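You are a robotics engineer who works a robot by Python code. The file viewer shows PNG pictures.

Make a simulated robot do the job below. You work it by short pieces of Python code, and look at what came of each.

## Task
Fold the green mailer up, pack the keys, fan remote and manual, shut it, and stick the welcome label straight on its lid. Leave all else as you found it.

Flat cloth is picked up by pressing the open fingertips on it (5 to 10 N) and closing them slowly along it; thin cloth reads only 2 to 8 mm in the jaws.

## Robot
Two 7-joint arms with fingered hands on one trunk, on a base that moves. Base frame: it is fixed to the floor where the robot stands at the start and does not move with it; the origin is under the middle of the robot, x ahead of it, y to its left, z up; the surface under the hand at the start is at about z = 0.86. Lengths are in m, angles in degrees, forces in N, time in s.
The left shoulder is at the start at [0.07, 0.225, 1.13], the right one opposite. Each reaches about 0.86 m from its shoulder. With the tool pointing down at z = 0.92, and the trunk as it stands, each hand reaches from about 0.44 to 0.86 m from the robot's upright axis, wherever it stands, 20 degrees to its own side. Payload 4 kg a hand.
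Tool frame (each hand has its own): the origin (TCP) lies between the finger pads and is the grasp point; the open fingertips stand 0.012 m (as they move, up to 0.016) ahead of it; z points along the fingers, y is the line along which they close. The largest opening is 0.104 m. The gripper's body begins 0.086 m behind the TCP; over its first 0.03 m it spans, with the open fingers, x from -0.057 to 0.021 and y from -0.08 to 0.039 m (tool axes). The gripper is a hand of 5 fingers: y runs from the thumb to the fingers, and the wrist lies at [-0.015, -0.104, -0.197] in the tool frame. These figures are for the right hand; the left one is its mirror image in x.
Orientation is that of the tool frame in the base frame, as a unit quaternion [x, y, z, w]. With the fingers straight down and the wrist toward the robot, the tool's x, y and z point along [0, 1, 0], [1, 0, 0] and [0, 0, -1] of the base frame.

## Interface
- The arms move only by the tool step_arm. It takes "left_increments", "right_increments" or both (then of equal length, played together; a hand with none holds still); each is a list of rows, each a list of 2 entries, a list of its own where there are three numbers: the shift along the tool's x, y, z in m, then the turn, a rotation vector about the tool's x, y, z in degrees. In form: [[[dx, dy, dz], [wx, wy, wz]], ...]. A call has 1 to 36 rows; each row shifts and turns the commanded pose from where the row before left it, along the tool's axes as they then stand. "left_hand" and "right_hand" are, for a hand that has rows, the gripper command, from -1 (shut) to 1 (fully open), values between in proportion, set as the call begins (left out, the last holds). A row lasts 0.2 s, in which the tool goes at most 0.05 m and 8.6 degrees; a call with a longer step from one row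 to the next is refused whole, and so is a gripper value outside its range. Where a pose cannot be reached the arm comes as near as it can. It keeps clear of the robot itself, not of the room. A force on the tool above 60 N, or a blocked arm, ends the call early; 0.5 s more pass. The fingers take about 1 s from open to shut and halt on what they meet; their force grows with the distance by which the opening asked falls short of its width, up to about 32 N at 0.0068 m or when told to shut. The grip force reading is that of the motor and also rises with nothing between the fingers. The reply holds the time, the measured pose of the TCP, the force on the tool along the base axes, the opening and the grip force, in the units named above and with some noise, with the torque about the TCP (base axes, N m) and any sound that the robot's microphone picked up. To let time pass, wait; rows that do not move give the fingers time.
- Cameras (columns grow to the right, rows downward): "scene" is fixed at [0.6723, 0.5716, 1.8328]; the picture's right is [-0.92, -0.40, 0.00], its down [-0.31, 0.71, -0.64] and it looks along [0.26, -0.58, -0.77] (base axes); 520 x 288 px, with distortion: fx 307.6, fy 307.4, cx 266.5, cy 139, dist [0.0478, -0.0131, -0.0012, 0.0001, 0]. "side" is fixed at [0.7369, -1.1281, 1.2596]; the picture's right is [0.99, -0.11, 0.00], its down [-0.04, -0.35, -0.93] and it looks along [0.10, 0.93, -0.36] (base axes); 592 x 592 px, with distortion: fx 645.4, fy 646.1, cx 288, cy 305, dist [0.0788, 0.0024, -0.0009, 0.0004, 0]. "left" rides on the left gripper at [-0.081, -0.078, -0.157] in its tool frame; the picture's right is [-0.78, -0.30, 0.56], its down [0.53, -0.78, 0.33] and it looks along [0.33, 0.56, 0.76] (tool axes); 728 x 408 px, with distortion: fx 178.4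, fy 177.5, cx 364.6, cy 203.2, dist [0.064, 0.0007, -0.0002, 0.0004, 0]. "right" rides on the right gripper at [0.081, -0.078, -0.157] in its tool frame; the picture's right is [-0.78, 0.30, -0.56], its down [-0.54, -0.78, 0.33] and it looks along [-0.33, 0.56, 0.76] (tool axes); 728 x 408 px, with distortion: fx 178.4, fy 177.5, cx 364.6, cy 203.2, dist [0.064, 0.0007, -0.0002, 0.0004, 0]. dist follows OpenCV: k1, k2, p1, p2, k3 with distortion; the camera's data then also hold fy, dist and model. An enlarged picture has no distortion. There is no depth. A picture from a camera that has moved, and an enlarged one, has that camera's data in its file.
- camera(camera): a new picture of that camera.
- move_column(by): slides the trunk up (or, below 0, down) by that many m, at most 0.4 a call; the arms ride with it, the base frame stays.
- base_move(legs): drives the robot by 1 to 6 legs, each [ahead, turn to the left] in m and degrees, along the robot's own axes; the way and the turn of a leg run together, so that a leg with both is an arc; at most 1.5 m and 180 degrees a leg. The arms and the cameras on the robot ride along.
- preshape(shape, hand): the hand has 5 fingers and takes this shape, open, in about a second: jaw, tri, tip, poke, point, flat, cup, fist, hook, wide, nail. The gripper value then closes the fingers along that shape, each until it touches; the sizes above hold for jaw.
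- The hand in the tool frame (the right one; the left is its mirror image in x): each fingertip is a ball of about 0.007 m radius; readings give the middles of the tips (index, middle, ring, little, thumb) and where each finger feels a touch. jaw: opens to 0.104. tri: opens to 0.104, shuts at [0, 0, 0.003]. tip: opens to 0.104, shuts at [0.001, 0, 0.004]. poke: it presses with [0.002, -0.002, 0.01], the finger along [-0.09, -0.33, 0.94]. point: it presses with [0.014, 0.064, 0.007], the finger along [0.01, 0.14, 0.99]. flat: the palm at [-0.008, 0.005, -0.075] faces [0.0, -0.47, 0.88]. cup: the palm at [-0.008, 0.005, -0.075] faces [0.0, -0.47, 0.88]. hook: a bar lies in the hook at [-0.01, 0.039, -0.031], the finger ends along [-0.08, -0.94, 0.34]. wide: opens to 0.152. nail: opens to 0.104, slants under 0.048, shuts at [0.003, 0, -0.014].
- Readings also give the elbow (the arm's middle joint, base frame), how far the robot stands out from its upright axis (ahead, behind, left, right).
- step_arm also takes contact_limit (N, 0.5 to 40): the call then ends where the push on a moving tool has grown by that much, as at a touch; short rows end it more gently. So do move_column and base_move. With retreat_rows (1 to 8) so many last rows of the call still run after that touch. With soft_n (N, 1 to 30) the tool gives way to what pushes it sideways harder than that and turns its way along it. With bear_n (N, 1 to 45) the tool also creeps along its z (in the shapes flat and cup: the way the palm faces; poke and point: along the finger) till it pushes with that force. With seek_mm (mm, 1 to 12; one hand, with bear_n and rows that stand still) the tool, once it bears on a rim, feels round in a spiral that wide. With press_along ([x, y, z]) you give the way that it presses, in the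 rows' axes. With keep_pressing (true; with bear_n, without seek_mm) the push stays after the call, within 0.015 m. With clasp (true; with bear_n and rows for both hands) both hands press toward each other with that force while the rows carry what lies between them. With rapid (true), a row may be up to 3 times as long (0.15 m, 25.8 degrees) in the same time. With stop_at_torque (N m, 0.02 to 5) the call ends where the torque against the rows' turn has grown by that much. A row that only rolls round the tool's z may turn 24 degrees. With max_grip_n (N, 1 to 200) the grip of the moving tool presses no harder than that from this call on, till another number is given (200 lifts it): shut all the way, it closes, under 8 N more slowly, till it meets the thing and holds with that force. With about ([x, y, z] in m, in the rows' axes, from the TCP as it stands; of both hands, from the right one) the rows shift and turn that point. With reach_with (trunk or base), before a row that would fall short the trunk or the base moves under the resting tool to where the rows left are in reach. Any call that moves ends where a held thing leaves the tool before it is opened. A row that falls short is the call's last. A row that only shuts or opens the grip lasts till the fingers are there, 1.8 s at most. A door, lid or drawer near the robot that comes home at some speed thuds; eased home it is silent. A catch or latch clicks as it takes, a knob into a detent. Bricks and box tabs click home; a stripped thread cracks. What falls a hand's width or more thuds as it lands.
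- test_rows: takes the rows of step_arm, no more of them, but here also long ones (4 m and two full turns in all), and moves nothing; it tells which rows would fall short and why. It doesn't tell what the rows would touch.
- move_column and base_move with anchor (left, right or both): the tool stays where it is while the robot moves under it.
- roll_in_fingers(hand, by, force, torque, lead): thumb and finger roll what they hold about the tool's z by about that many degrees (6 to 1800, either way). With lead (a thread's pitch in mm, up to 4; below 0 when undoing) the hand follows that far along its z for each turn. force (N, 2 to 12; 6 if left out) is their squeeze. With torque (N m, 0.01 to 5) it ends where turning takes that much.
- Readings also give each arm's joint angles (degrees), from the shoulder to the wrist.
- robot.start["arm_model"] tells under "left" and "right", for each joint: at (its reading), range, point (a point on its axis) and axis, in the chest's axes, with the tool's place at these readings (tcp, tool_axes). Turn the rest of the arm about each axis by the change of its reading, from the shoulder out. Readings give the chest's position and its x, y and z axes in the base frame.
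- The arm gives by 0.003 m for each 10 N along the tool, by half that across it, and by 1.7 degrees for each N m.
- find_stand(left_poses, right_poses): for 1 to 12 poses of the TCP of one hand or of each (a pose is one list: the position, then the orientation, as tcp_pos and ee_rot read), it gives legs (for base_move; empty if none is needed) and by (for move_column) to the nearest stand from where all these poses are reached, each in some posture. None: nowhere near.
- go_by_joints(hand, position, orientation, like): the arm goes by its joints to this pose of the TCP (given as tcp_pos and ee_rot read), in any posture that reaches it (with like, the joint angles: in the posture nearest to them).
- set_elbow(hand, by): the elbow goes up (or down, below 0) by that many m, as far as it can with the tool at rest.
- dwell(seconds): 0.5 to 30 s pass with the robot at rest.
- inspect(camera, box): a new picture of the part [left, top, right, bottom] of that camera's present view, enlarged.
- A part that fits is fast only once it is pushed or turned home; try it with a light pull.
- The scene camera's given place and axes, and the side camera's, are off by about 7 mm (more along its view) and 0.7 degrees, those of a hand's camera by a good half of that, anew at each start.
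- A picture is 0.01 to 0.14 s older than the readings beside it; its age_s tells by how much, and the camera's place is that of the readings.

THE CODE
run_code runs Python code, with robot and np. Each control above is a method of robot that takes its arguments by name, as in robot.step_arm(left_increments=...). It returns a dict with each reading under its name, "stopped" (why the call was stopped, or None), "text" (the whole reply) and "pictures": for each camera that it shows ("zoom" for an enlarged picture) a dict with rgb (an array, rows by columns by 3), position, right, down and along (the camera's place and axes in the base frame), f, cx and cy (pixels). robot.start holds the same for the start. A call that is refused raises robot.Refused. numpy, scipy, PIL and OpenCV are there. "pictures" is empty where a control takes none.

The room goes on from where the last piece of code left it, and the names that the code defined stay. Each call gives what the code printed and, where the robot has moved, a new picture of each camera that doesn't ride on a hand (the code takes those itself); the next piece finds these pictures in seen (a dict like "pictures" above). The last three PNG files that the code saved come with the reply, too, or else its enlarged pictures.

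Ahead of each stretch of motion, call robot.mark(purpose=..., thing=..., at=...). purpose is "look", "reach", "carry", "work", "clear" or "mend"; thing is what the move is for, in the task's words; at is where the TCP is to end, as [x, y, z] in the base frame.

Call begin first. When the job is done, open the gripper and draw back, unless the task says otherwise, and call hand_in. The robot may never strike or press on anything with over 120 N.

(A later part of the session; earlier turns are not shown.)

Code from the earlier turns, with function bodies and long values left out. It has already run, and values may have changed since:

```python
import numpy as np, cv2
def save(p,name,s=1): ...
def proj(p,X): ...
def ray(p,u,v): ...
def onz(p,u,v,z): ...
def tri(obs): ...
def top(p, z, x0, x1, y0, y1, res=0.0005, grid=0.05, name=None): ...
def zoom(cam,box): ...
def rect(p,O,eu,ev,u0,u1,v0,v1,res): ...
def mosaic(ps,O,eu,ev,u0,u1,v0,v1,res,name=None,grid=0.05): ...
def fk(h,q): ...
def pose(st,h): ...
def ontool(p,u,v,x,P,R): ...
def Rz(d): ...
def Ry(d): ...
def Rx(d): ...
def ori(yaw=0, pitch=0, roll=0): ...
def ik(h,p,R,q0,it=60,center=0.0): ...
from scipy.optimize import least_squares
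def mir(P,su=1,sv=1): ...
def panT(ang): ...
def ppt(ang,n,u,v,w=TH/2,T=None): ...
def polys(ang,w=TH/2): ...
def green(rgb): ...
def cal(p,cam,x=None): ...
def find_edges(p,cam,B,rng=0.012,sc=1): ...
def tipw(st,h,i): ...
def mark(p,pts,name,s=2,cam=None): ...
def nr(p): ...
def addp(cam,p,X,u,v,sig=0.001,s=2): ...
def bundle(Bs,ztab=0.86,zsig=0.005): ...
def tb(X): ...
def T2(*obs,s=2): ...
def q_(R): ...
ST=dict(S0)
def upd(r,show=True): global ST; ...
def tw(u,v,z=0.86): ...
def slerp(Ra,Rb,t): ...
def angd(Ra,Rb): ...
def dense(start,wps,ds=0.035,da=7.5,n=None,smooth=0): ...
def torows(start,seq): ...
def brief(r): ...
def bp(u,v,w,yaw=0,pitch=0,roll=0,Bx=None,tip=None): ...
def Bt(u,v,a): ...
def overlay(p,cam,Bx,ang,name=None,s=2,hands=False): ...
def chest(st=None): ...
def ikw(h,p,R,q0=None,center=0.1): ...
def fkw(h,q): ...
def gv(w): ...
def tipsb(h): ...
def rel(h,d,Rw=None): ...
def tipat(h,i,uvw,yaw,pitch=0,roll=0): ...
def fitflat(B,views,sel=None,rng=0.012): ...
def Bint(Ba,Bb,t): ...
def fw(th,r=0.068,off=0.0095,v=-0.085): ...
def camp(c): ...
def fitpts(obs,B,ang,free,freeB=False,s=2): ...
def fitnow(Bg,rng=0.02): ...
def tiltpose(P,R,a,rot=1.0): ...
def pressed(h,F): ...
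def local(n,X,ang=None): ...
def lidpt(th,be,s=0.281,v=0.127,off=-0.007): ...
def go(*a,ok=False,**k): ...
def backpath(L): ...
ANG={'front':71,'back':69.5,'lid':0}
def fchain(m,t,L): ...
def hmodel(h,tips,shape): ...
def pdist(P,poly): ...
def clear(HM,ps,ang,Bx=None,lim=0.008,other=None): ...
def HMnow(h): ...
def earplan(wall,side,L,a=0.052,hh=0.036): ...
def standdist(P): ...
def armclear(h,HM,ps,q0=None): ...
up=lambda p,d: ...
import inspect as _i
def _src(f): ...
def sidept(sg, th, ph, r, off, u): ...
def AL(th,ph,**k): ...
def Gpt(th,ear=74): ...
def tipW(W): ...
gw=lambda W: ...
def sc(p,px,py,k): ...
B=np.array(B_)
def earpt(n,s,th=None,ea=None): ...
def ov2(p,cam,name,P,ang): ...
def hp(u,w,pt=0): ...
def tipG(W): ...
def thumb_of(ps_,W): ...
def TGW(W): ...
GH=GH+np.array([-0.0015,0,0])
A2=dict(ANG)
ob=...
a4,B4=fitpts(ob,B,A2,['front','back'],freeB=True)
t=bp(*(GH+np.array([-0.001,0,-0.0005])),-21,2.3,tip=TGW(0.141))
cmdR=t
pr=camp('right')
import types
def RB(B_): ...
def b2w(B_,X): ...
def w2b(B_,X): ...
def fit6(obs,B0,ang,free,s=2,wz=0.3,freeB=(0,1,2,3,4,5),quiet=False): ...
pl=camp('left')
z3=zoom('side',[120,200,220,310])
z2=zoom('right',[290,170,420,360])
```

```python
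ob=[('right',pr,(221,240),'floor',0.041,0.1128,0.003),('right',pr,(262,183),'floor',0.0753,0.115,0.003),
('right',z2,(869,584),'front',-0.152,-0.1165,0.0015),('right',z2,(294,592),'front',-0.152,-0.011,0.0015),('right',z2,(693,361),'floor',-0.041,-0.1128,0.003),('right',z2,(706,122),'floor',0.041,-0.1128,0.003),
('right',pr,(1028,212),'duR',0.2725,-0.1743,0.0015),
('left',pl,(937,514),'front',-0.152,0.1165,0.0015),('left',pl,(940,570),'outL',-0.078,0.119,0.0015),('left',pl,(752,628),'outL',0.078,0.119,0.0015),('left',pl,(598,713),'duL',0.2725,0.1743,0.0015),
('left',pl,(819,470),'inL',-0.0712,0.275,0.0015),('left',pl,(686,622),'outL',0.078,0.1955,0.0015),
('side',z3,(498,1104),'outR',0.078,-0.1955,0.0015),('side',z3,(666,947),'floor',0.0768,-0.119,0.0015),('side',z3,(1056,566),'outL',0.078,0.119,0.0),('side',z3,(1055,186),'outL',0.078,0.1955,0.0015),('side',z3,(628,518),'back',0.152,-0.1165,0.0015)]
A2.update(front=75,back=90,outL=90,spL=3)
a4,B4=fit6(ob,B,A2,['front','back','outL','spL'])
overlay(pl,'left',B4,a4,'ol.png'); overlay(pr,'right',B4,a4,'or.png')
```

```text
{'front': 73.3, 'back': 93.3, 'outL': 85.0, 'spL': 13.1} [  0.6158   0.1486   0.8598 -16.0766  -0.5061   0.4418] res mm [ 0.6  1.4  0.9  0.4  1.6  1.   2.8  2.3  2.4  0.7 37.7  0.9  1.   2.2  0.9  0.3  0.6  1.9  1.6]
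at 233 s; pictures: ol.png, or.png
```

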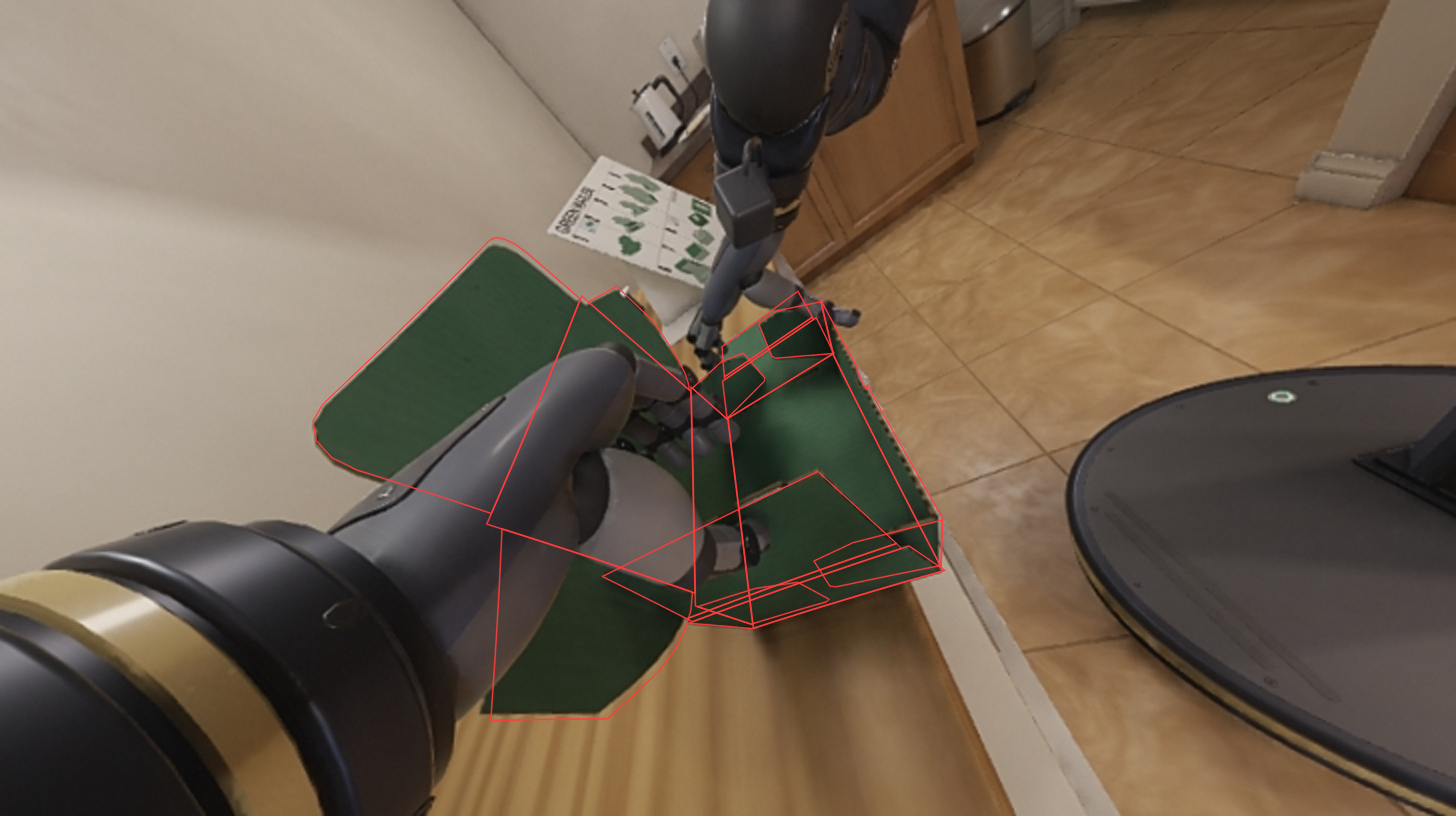

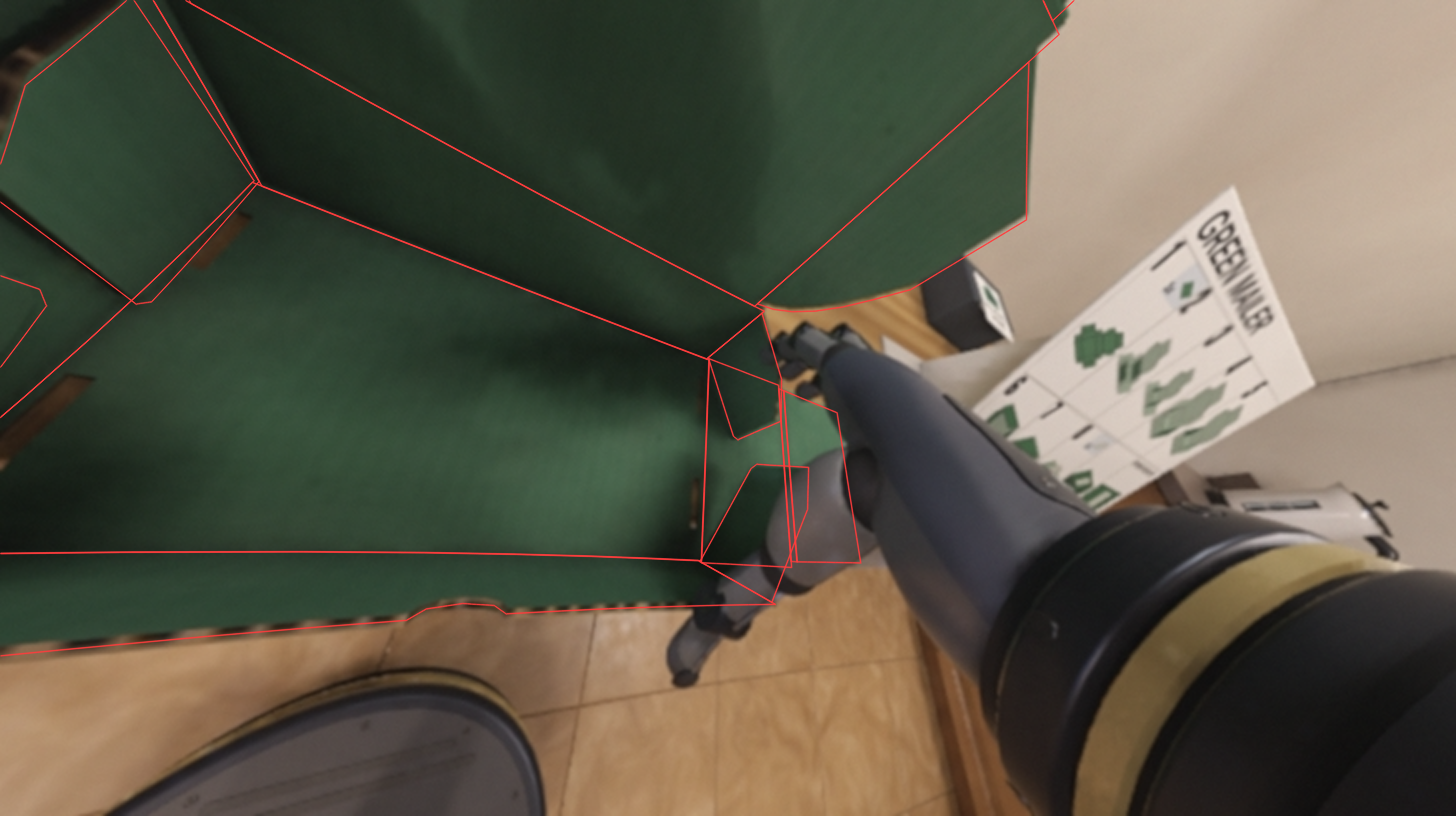

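```python
BH=B.copy(); B=np.array([B4[0],B4[1],0.86,B4[3]]); ANG.update(front=73,back=92,outL=85,spL=13)
GH=GH+np.array([0.0,0,-0.0005])
for W,pt in [(0.132,3.0),(0.123,4.0)]:
    t=bp(*GH,-20.5,pt,Bx=BH,tip=TGW(W+0.002))
    r=go(right=[t],ds=0.02,still=1,start={'right':cmdR},right_hand=gw(W),ok=True); cmdR=t
    print(ST['right_fingertips'],ST['right_moment']); print(tipsb('right')[[0,1,4]])
    if r['stopped'] or ST['right_touch'][0] is None: break
A2=dict(ANG); A2.update(front=86)
pr=camp('right'); overlay(pr,'right',B,A2,'or.png')
pl=camp('left'); overlay(pl,'left',B,A2,'ol.png')
```

```text
t=233.5 stopped=None
   left_touch: [-, -, -, -, [-0.0003, -0.0218, 0.0065]]
   right_touch: [[0.002, 0.0845, -0.0064], [-0.0087, 0.077, -0.0059], -, -, [0.0009, -0.0624, -0.0177]]
   right joints allow a turn about the tool's z of: [10.0, -270.0]
   left jaw box [-0.0246  0.0971  0.1565] F [-0.2  0.6 -0.1] w 0.0422 g 0.1 q [ 64  50 -72 111 105 -50 -40]
   right wide box [-0.0335 -0.1018  0.0605] F [-3.   0.2  6.9] w 0.1445 g 5.1 q [  30   32  -57  129    4 -108   77]
[[0.0058, 0.0779, -0.0108], [-0.0109, 0.079, -0.0098], [-0.0281, 0.0738, -0.0095], [-0.0443, 0.07, -0.0292], [0.0, -0.0771, -0.0093]] [-0.2, -0.28, -0.02]
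[[ 0.0416 -0.1207  0.0752]
 [ 0.0374 -0.1369  0.0743]
 [-0.107  -0.0772  0.0659]]
t=234.4 stopped=None
   left_touch: [-, -, -, -, [0.0001, -0.0225, 0.0065]]
   right_touch: [[0.0028, 0.082, -0.0044], [-0.0081, 0.0749, -0.0038], -, -, [0.0003, -0.0596, -0.0161]]
   right joints allow a turn about the tool's z of: [10.0, -270.0]
   left jaw box [-0.0242  0.0969  0.1565] F [-0.3 -0.5  0.2] w 0.0417 g 0.0 q [ 64  50 -72 111 105 -50 -40]
   right wide box [-0.0297 -0.1039  0.0617] F [-1.5  0.4  4.2] w 0.1415 g 5.3 q [  30   32  -56  128    3 -107   77]
[[0.0066, 0.0755, -0.0094], [-0.0107, 0.0781, -0.0084], [-0.0274, 0.0731, -0.0078], [-0.0444, 0.0691, -0.0296], [0.0005, -0.0763, -0.0081]] [-0.11, -0.13, 0.03]
[[ 0.0433 -0.1211  0.0759]
 [ 0.0404 -0.1384  0.075 ]
 [-0.1023 -0.0793  0.0649]]
at 235 s; pictures: scene, side, or.png, ol.png
```

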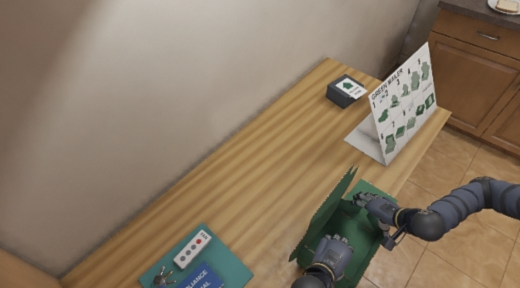

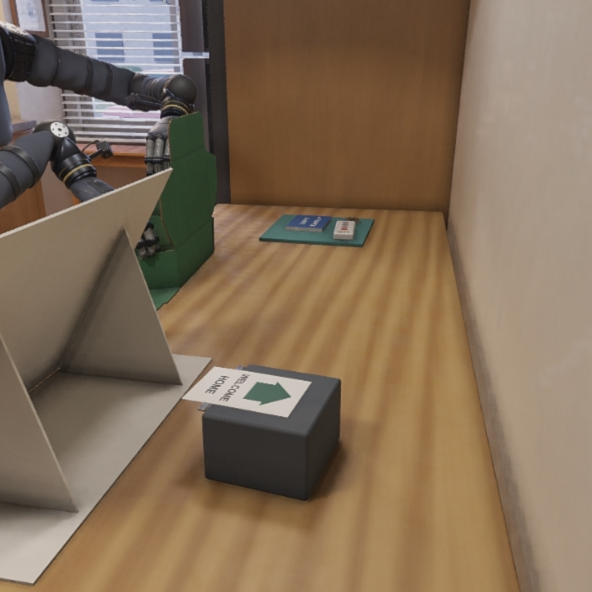

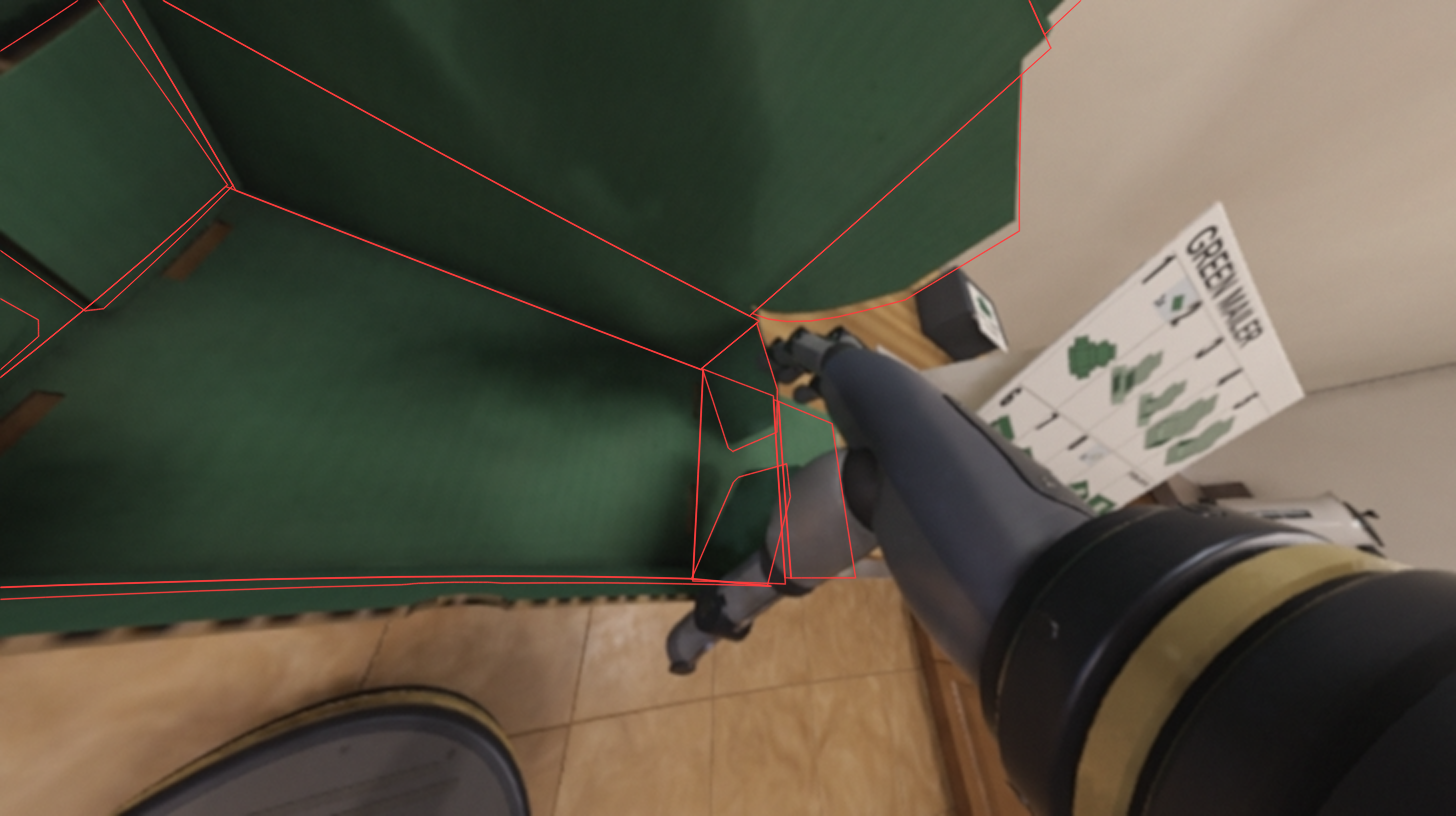

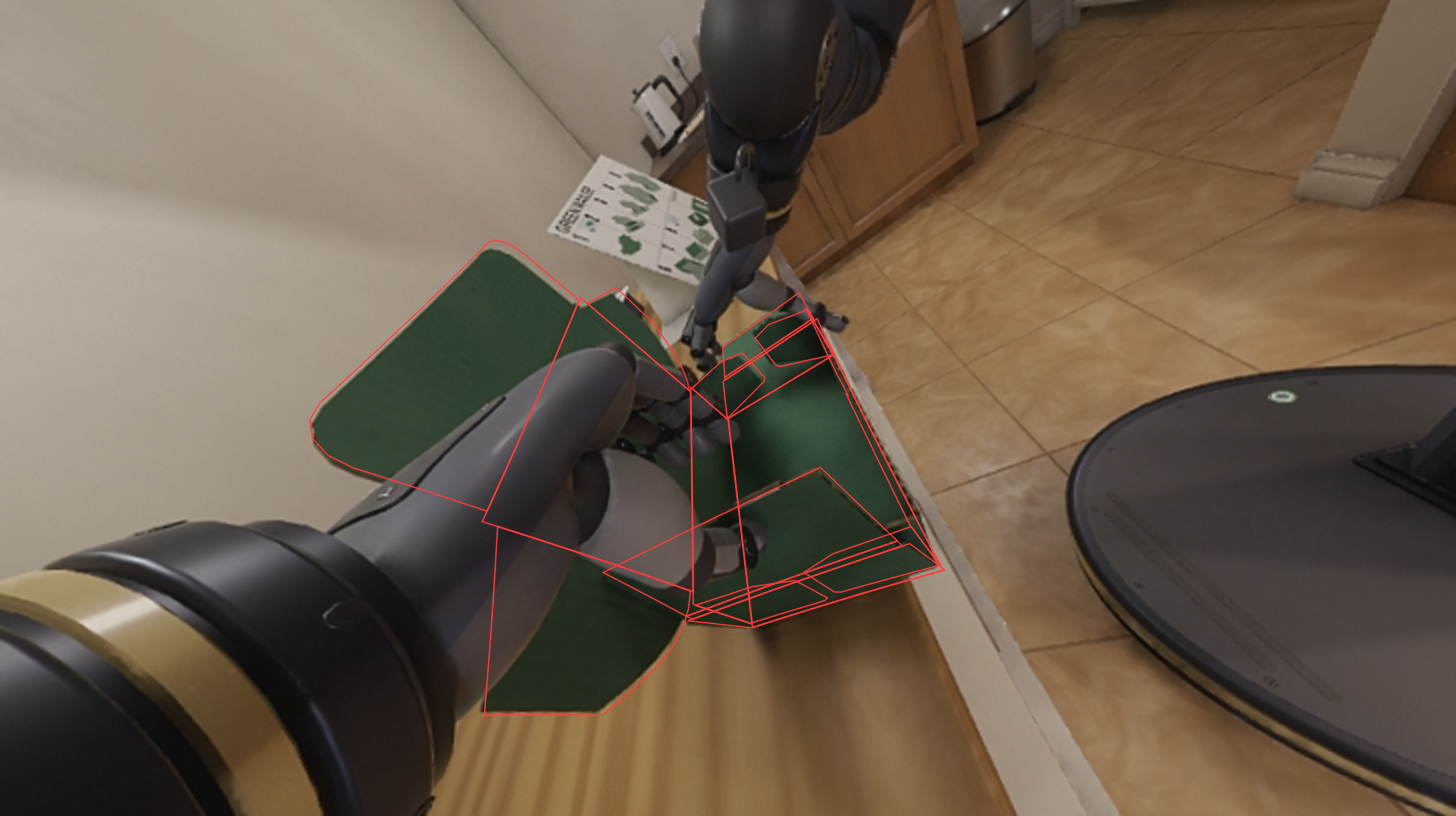

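```python
Z=[[0,0,0],[0,0,0]]
r=robot.step_arm(right_increments=[Z,Z],right_hand=gw(0.129),max_grip_n=10); upd(r,False); brief(r)
print(ST['right_fingertips'],ST['right_moment']); print(tipsb('right')[[0,1,4]])
pr=camp('right'); overlay(pr,'right',B,A2,'or.png')
pl=camp('left'); overlay(pl,'left',B,A2,'ol.png')
```

```text
t=235.4 stopped=None
   left_mean force: [0.39, 0.48, -0.17]
   left_touch: [-, -, -, -, [0.0001, -0.0224, 0.0057]]
   right_mean force: [-0.56, 0.38, 3.96]
   right_touch: [[0.0018, 0.08, -0.0026], [-0.0084, 0.072, -0.0032], -, -, [0.0007, -0.0587, -0.0168]]
   right joints allow a turn about the tool's z of: [10.0, -270.0]
   left jaw box [-0.0242  0.097   0.1564] F [0.1 1.3 0.5] w 0.0418 g 0.1 q [ 64  50 -72 111 105 -50 -40]
   right wide box [-0.0279 -0.102   0.0632] F [-1.2  0.6  5.6] w 0.1324 g 6.0 q [  30   32  -57  129    3 -107   77]
[[0.0054, 0.0733, -0.0065], [-0.0119, 0.0733, -0.0058], [-0.0272, 0.0689, -0.0065], [-0.0442, 0.0658, -0.0264], [0.0, -0.0702, -0.0052]] [-0.22, -0.38, 0.03]
[[ 0.0427 -0.1196  0.0751]
 [ 0.0374 -0.1361  0.0743]
 [-0.0948 -0.08    0.0632]]
at 236 s; pictures: scene, side, or.png, ol.png
```

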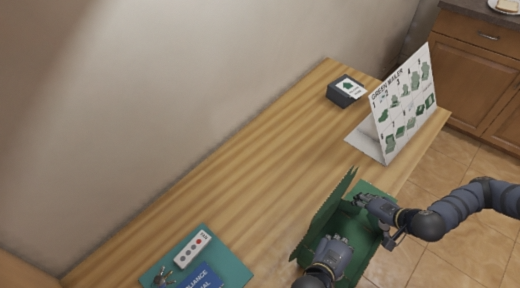

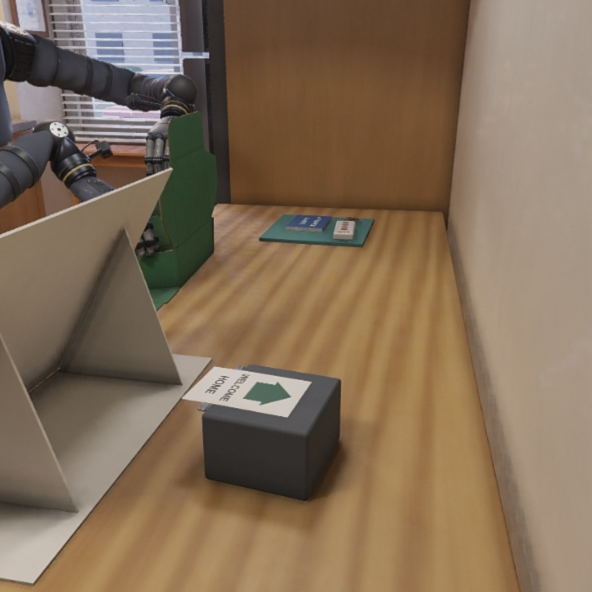

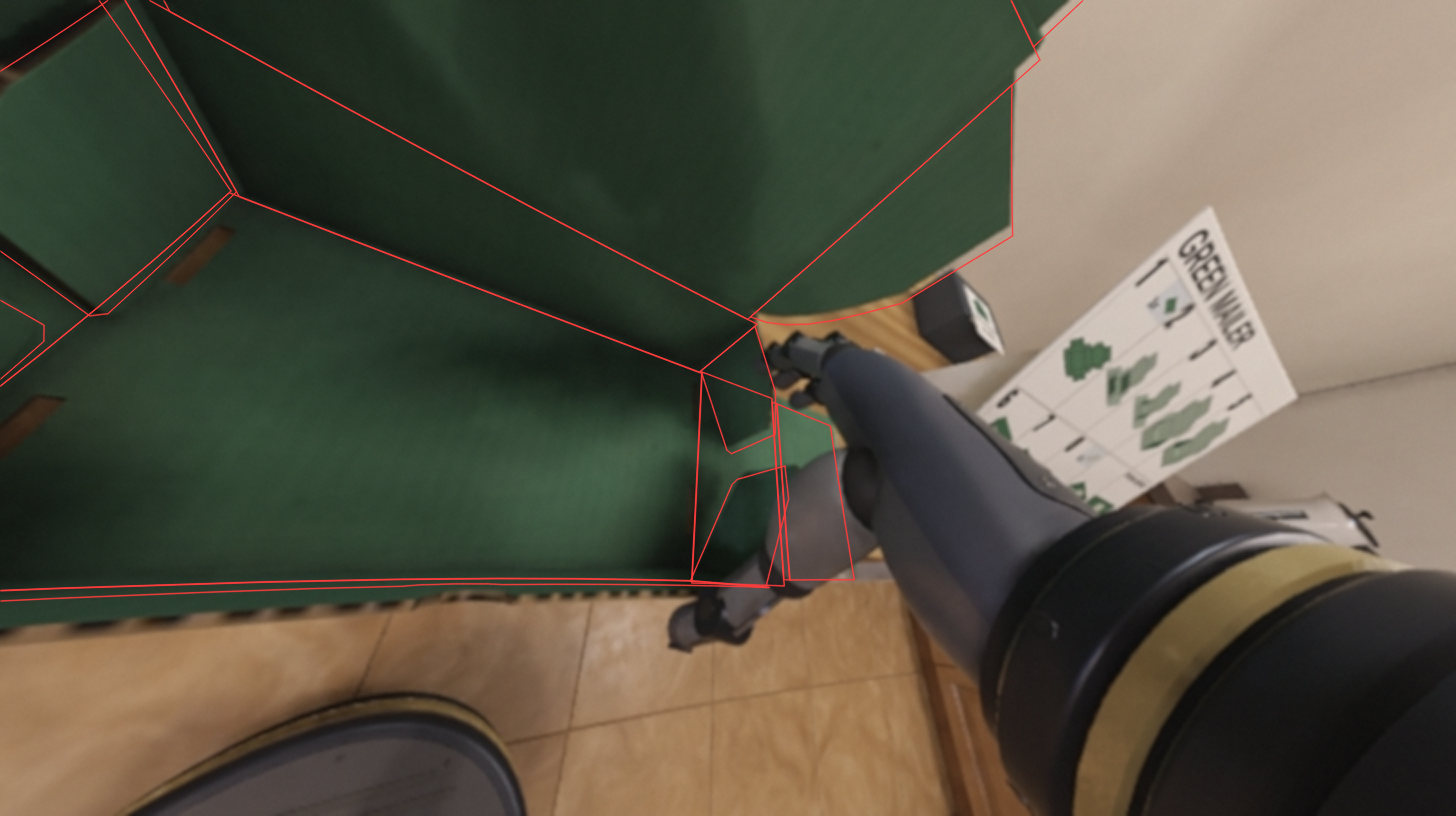

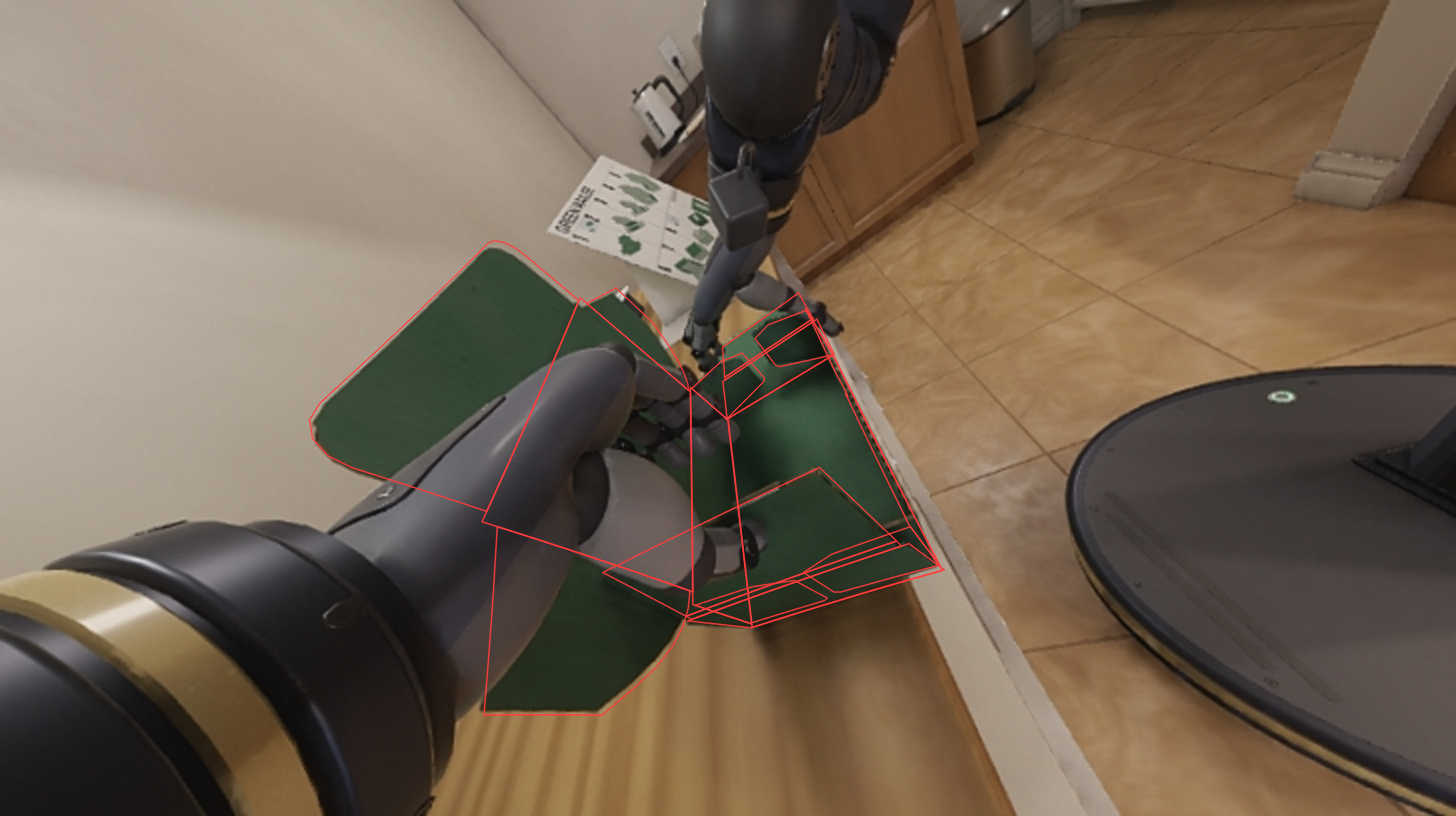

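```python
t=(cmdR[0]+cmdR[1]@np.array([0,0.0045,-0.002]),cmdR[1])
r=go(right=[t],ds=0.02,still=2,start={'right':cmdR},right_hand=gw(0.117),ok=True); cmdR=t
print(ST['right_fingertips'],ST['right_moment']); print(tipsb('right')[[0,1,4]])
pr=camp('right'); overlay(pr,'right',B,A2,'or.png')
pl=camp('left'); overlay(pl,'left',B,A2,'ol.png')
```

```text
t=236.6 stopped=None
   left_mean force: [0.06, 0.13, 0.29]
   left_touch: [-, -, -, -, [-0.0012, -0.0229, 0.0061]]
   right_mean force: [-0.8, 0.58, 7.47]
   right_touch: [[0.003, 0.0743, 0.0017], [-0.0078, 0.0639, 0.0027], -, -, [0.002, -0.0524, -0.0004]]
   right joints allow a turn about the tool's z of: [10.0, -270.0]
   left jaw box [-0.0246  0.0972  0.1565] F [ 0.7  0.4 -0.4] w 0.0421 g 0.1 q [ 64  50 -72 111 105 -50 -40]
   right wide box [-0.0225 -0.1029  0.0683] F [-0.3  1.   8. ] w 0.1195 g 10.0 q [  30   32  -56  128    3 -107   76]
[[0.0066, 0.0678, -0.0023], [-0.0114, 0.067, -0.0008], [-0.0274, 0.0632, -0.001], [-0.0428, 0.06, -0.0204], [-0.0004, -0.0576, 0.001]] [-0.36, -0.49, 0.06]
[[ 0.0436 -0.1179  0.0761]
 [ 0.0373 -0.1348  0.0745]
 [-0.077  -0.0853  0.0626]]
at 237 s; pictures: scene, side, or.png, ol.png
```

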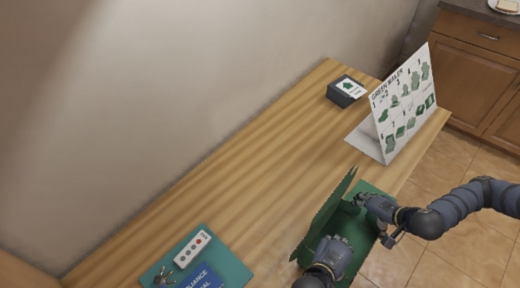

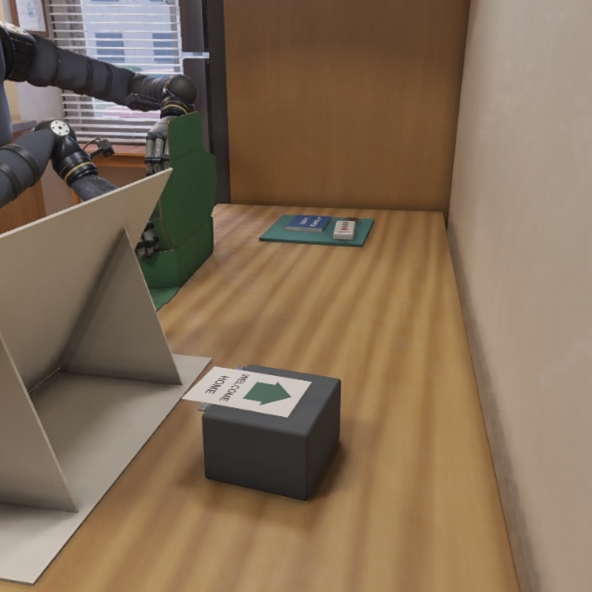

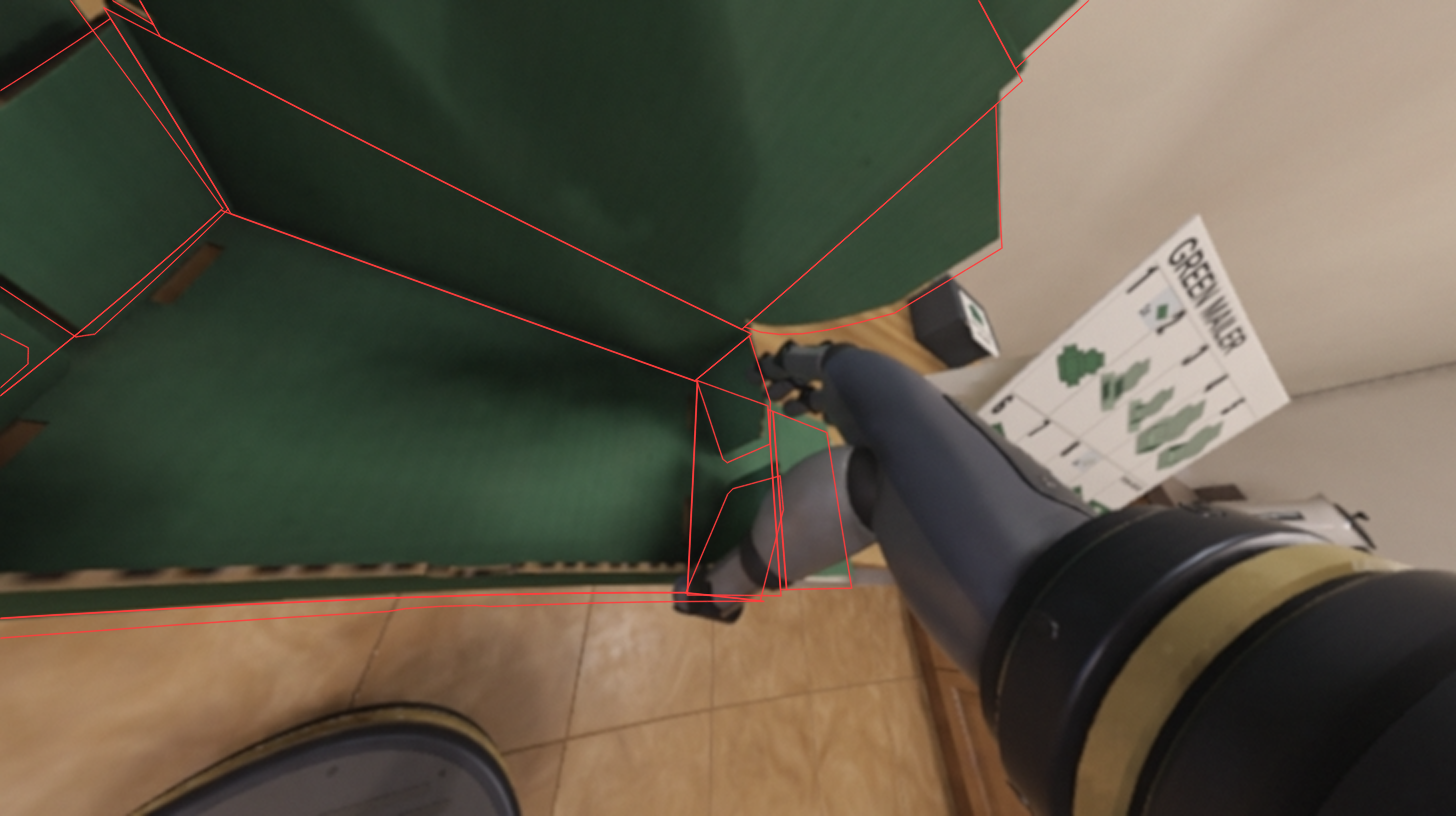

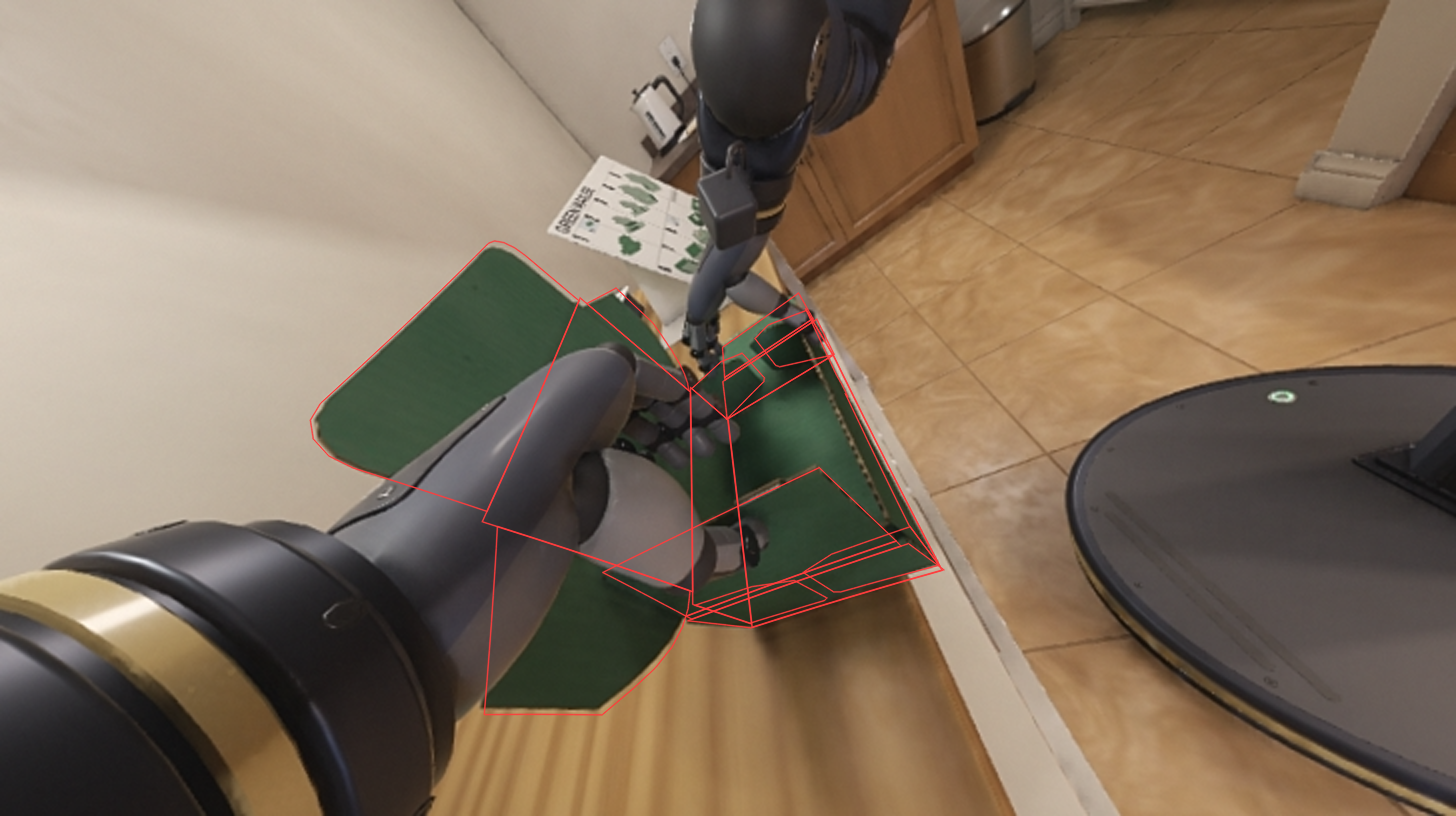

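```python
r=robot.step_arm(right_increments=[Z,Z],right_hand=gw(0.1215)); upd(r,False); brief(r)
print(ST['right_fingertips'],ST['right_moment']); print(tipsb('right')[[0,1,4]])
pr=camp('right'); overlay(pr,'right',B,A2,'or.png')
pl=camp('left'); overlay(pl,'left',B,A2,'ol.png')
z1=zoom('left',[390,200,510,320]); save(z1,'z1.png',2)
```

```text
t=238.7 stopped=None
   left_mean force: [0.09, 0.39, -0.07]
   left_touch: [-, -, -, -, [0.0008, -0.0221, 0.0044]]
   right_mean force: [-0.32, -0.32, 0.23]
   right_touch: [-, [-0.0082, 0.0679, 0.0052], -, -, -]
   right joints allow a turn about the tool's z of: [10.0, -270.0]
   left jaw box [-0.0223  0.097   0.156 ] F [-1.2  0.1 -0.7] w 0.0417 g 0.0 q [ 64  50 -72 111 105 -50 -40]
   right wide box [-0.0212 -0.1059  0.0673] F [ 0.3  0.2 -0.3] w 0.1218 g 0.1 q [  30   32  -56  128    3 -107   76]
[[0.0066, 0.0678, -0.0023], [-0.0116, 0.0683, -0.0013], [-0.0284, 0.0677, -0.0051], [-0.0427, 0.0635, -0.0238], [-0.0002, -0.068, -0.0039]] [-0.03, -0.05, -0.01]
[[ 0.0448 -0.1209  0.0752]
 [ 0.0397 -0.1383  0.0741]
 [-0.0859 -0.0847  0.0656]]
at 239 s; pictures: scene, side, or.png, ol.png, z1.png
```

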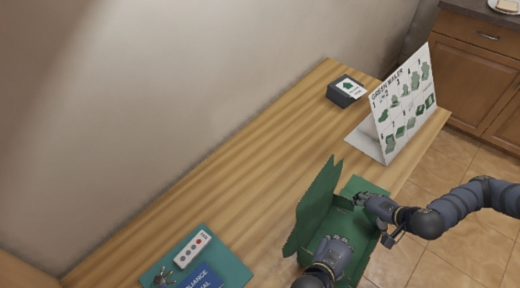

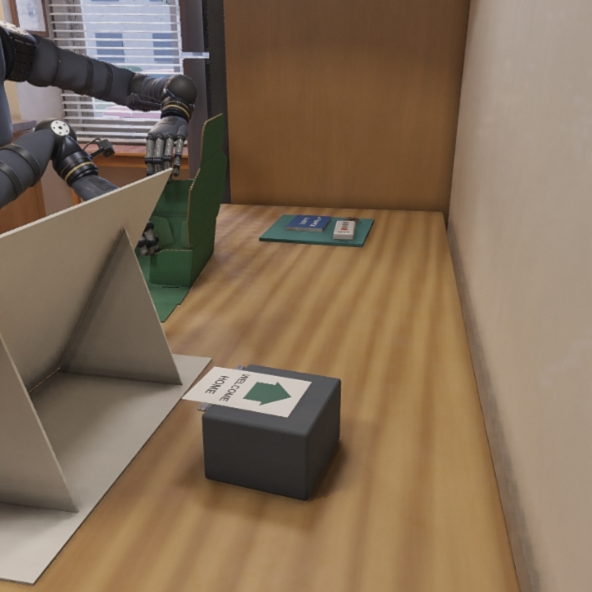

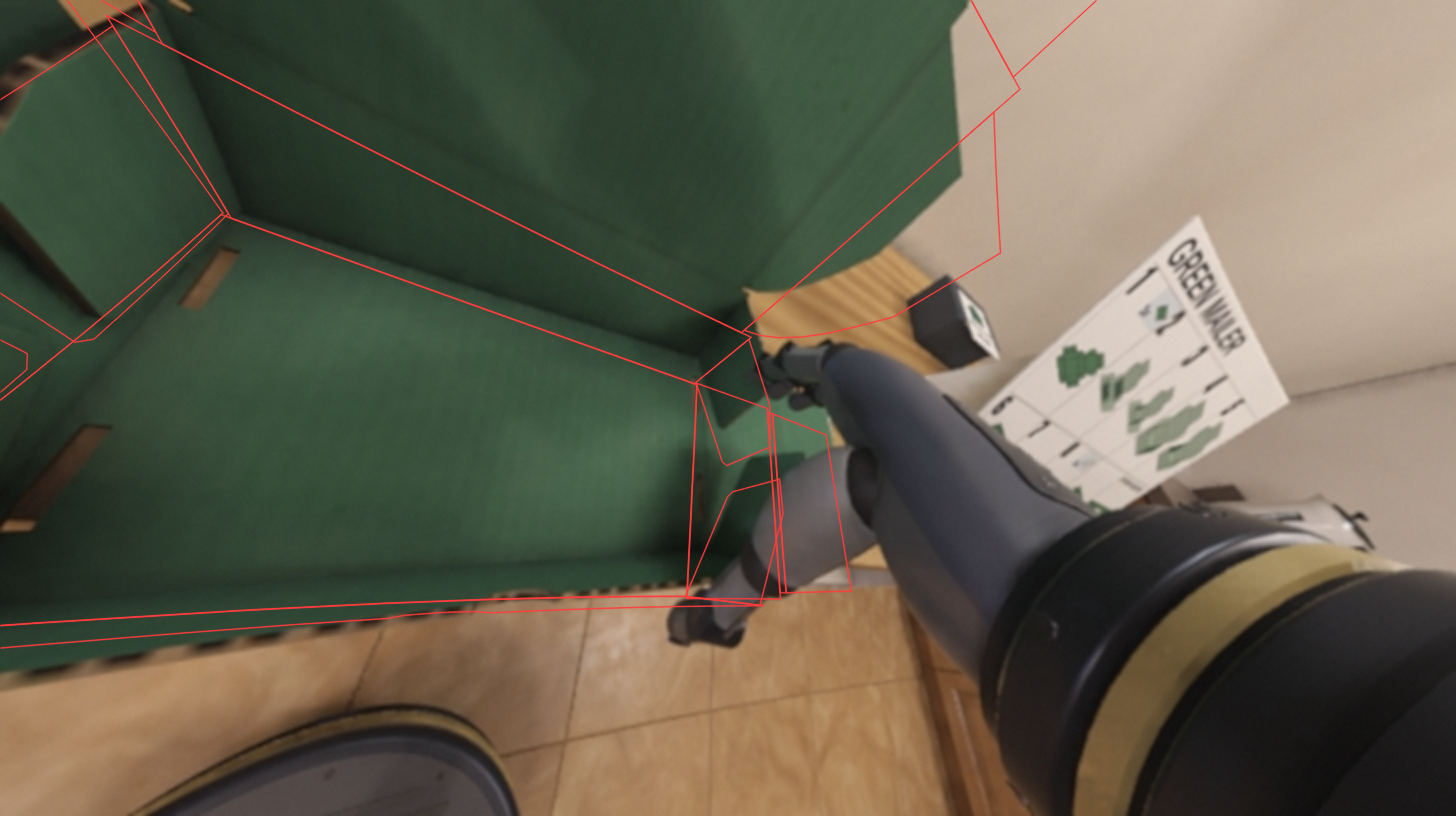

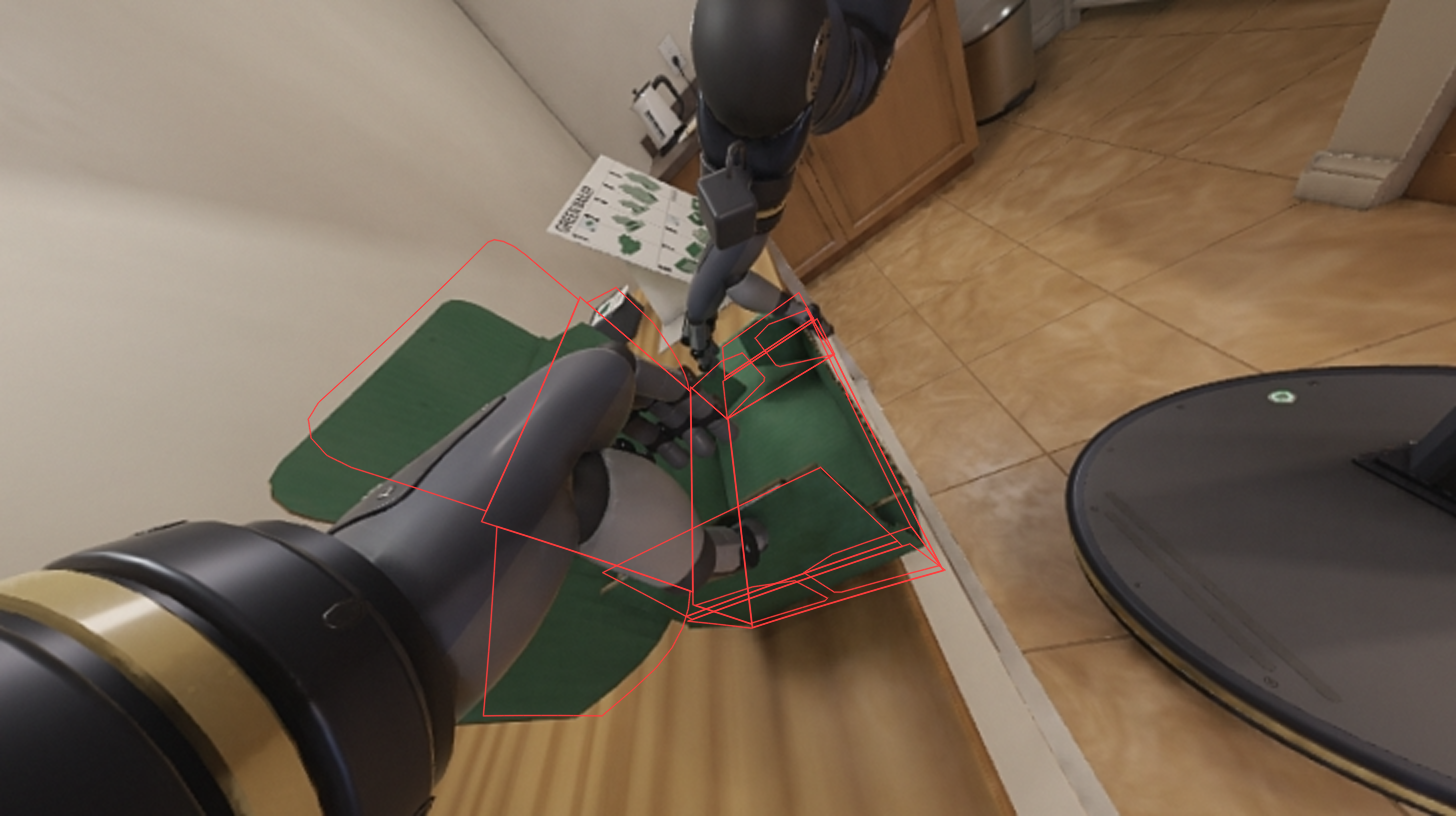

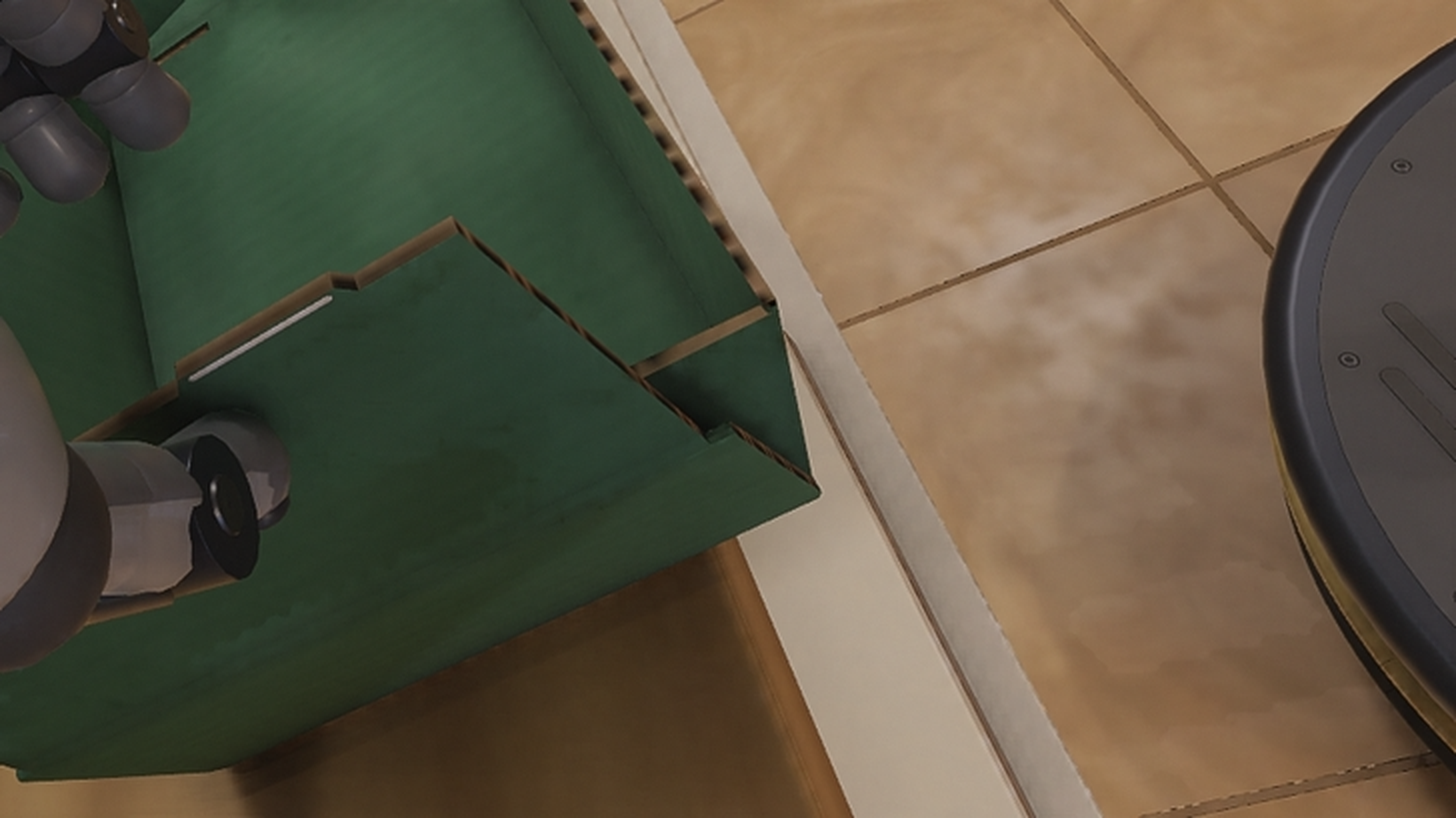

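```python
z3=zoom('side',[120,200,230,320]); save(z3,'z3.png',2)
z2=zoom('right',[290,130,420,330]); save(z2,'z2.png',2)
```

```text
at 239 s; pictures: z3.png, z2.png
```

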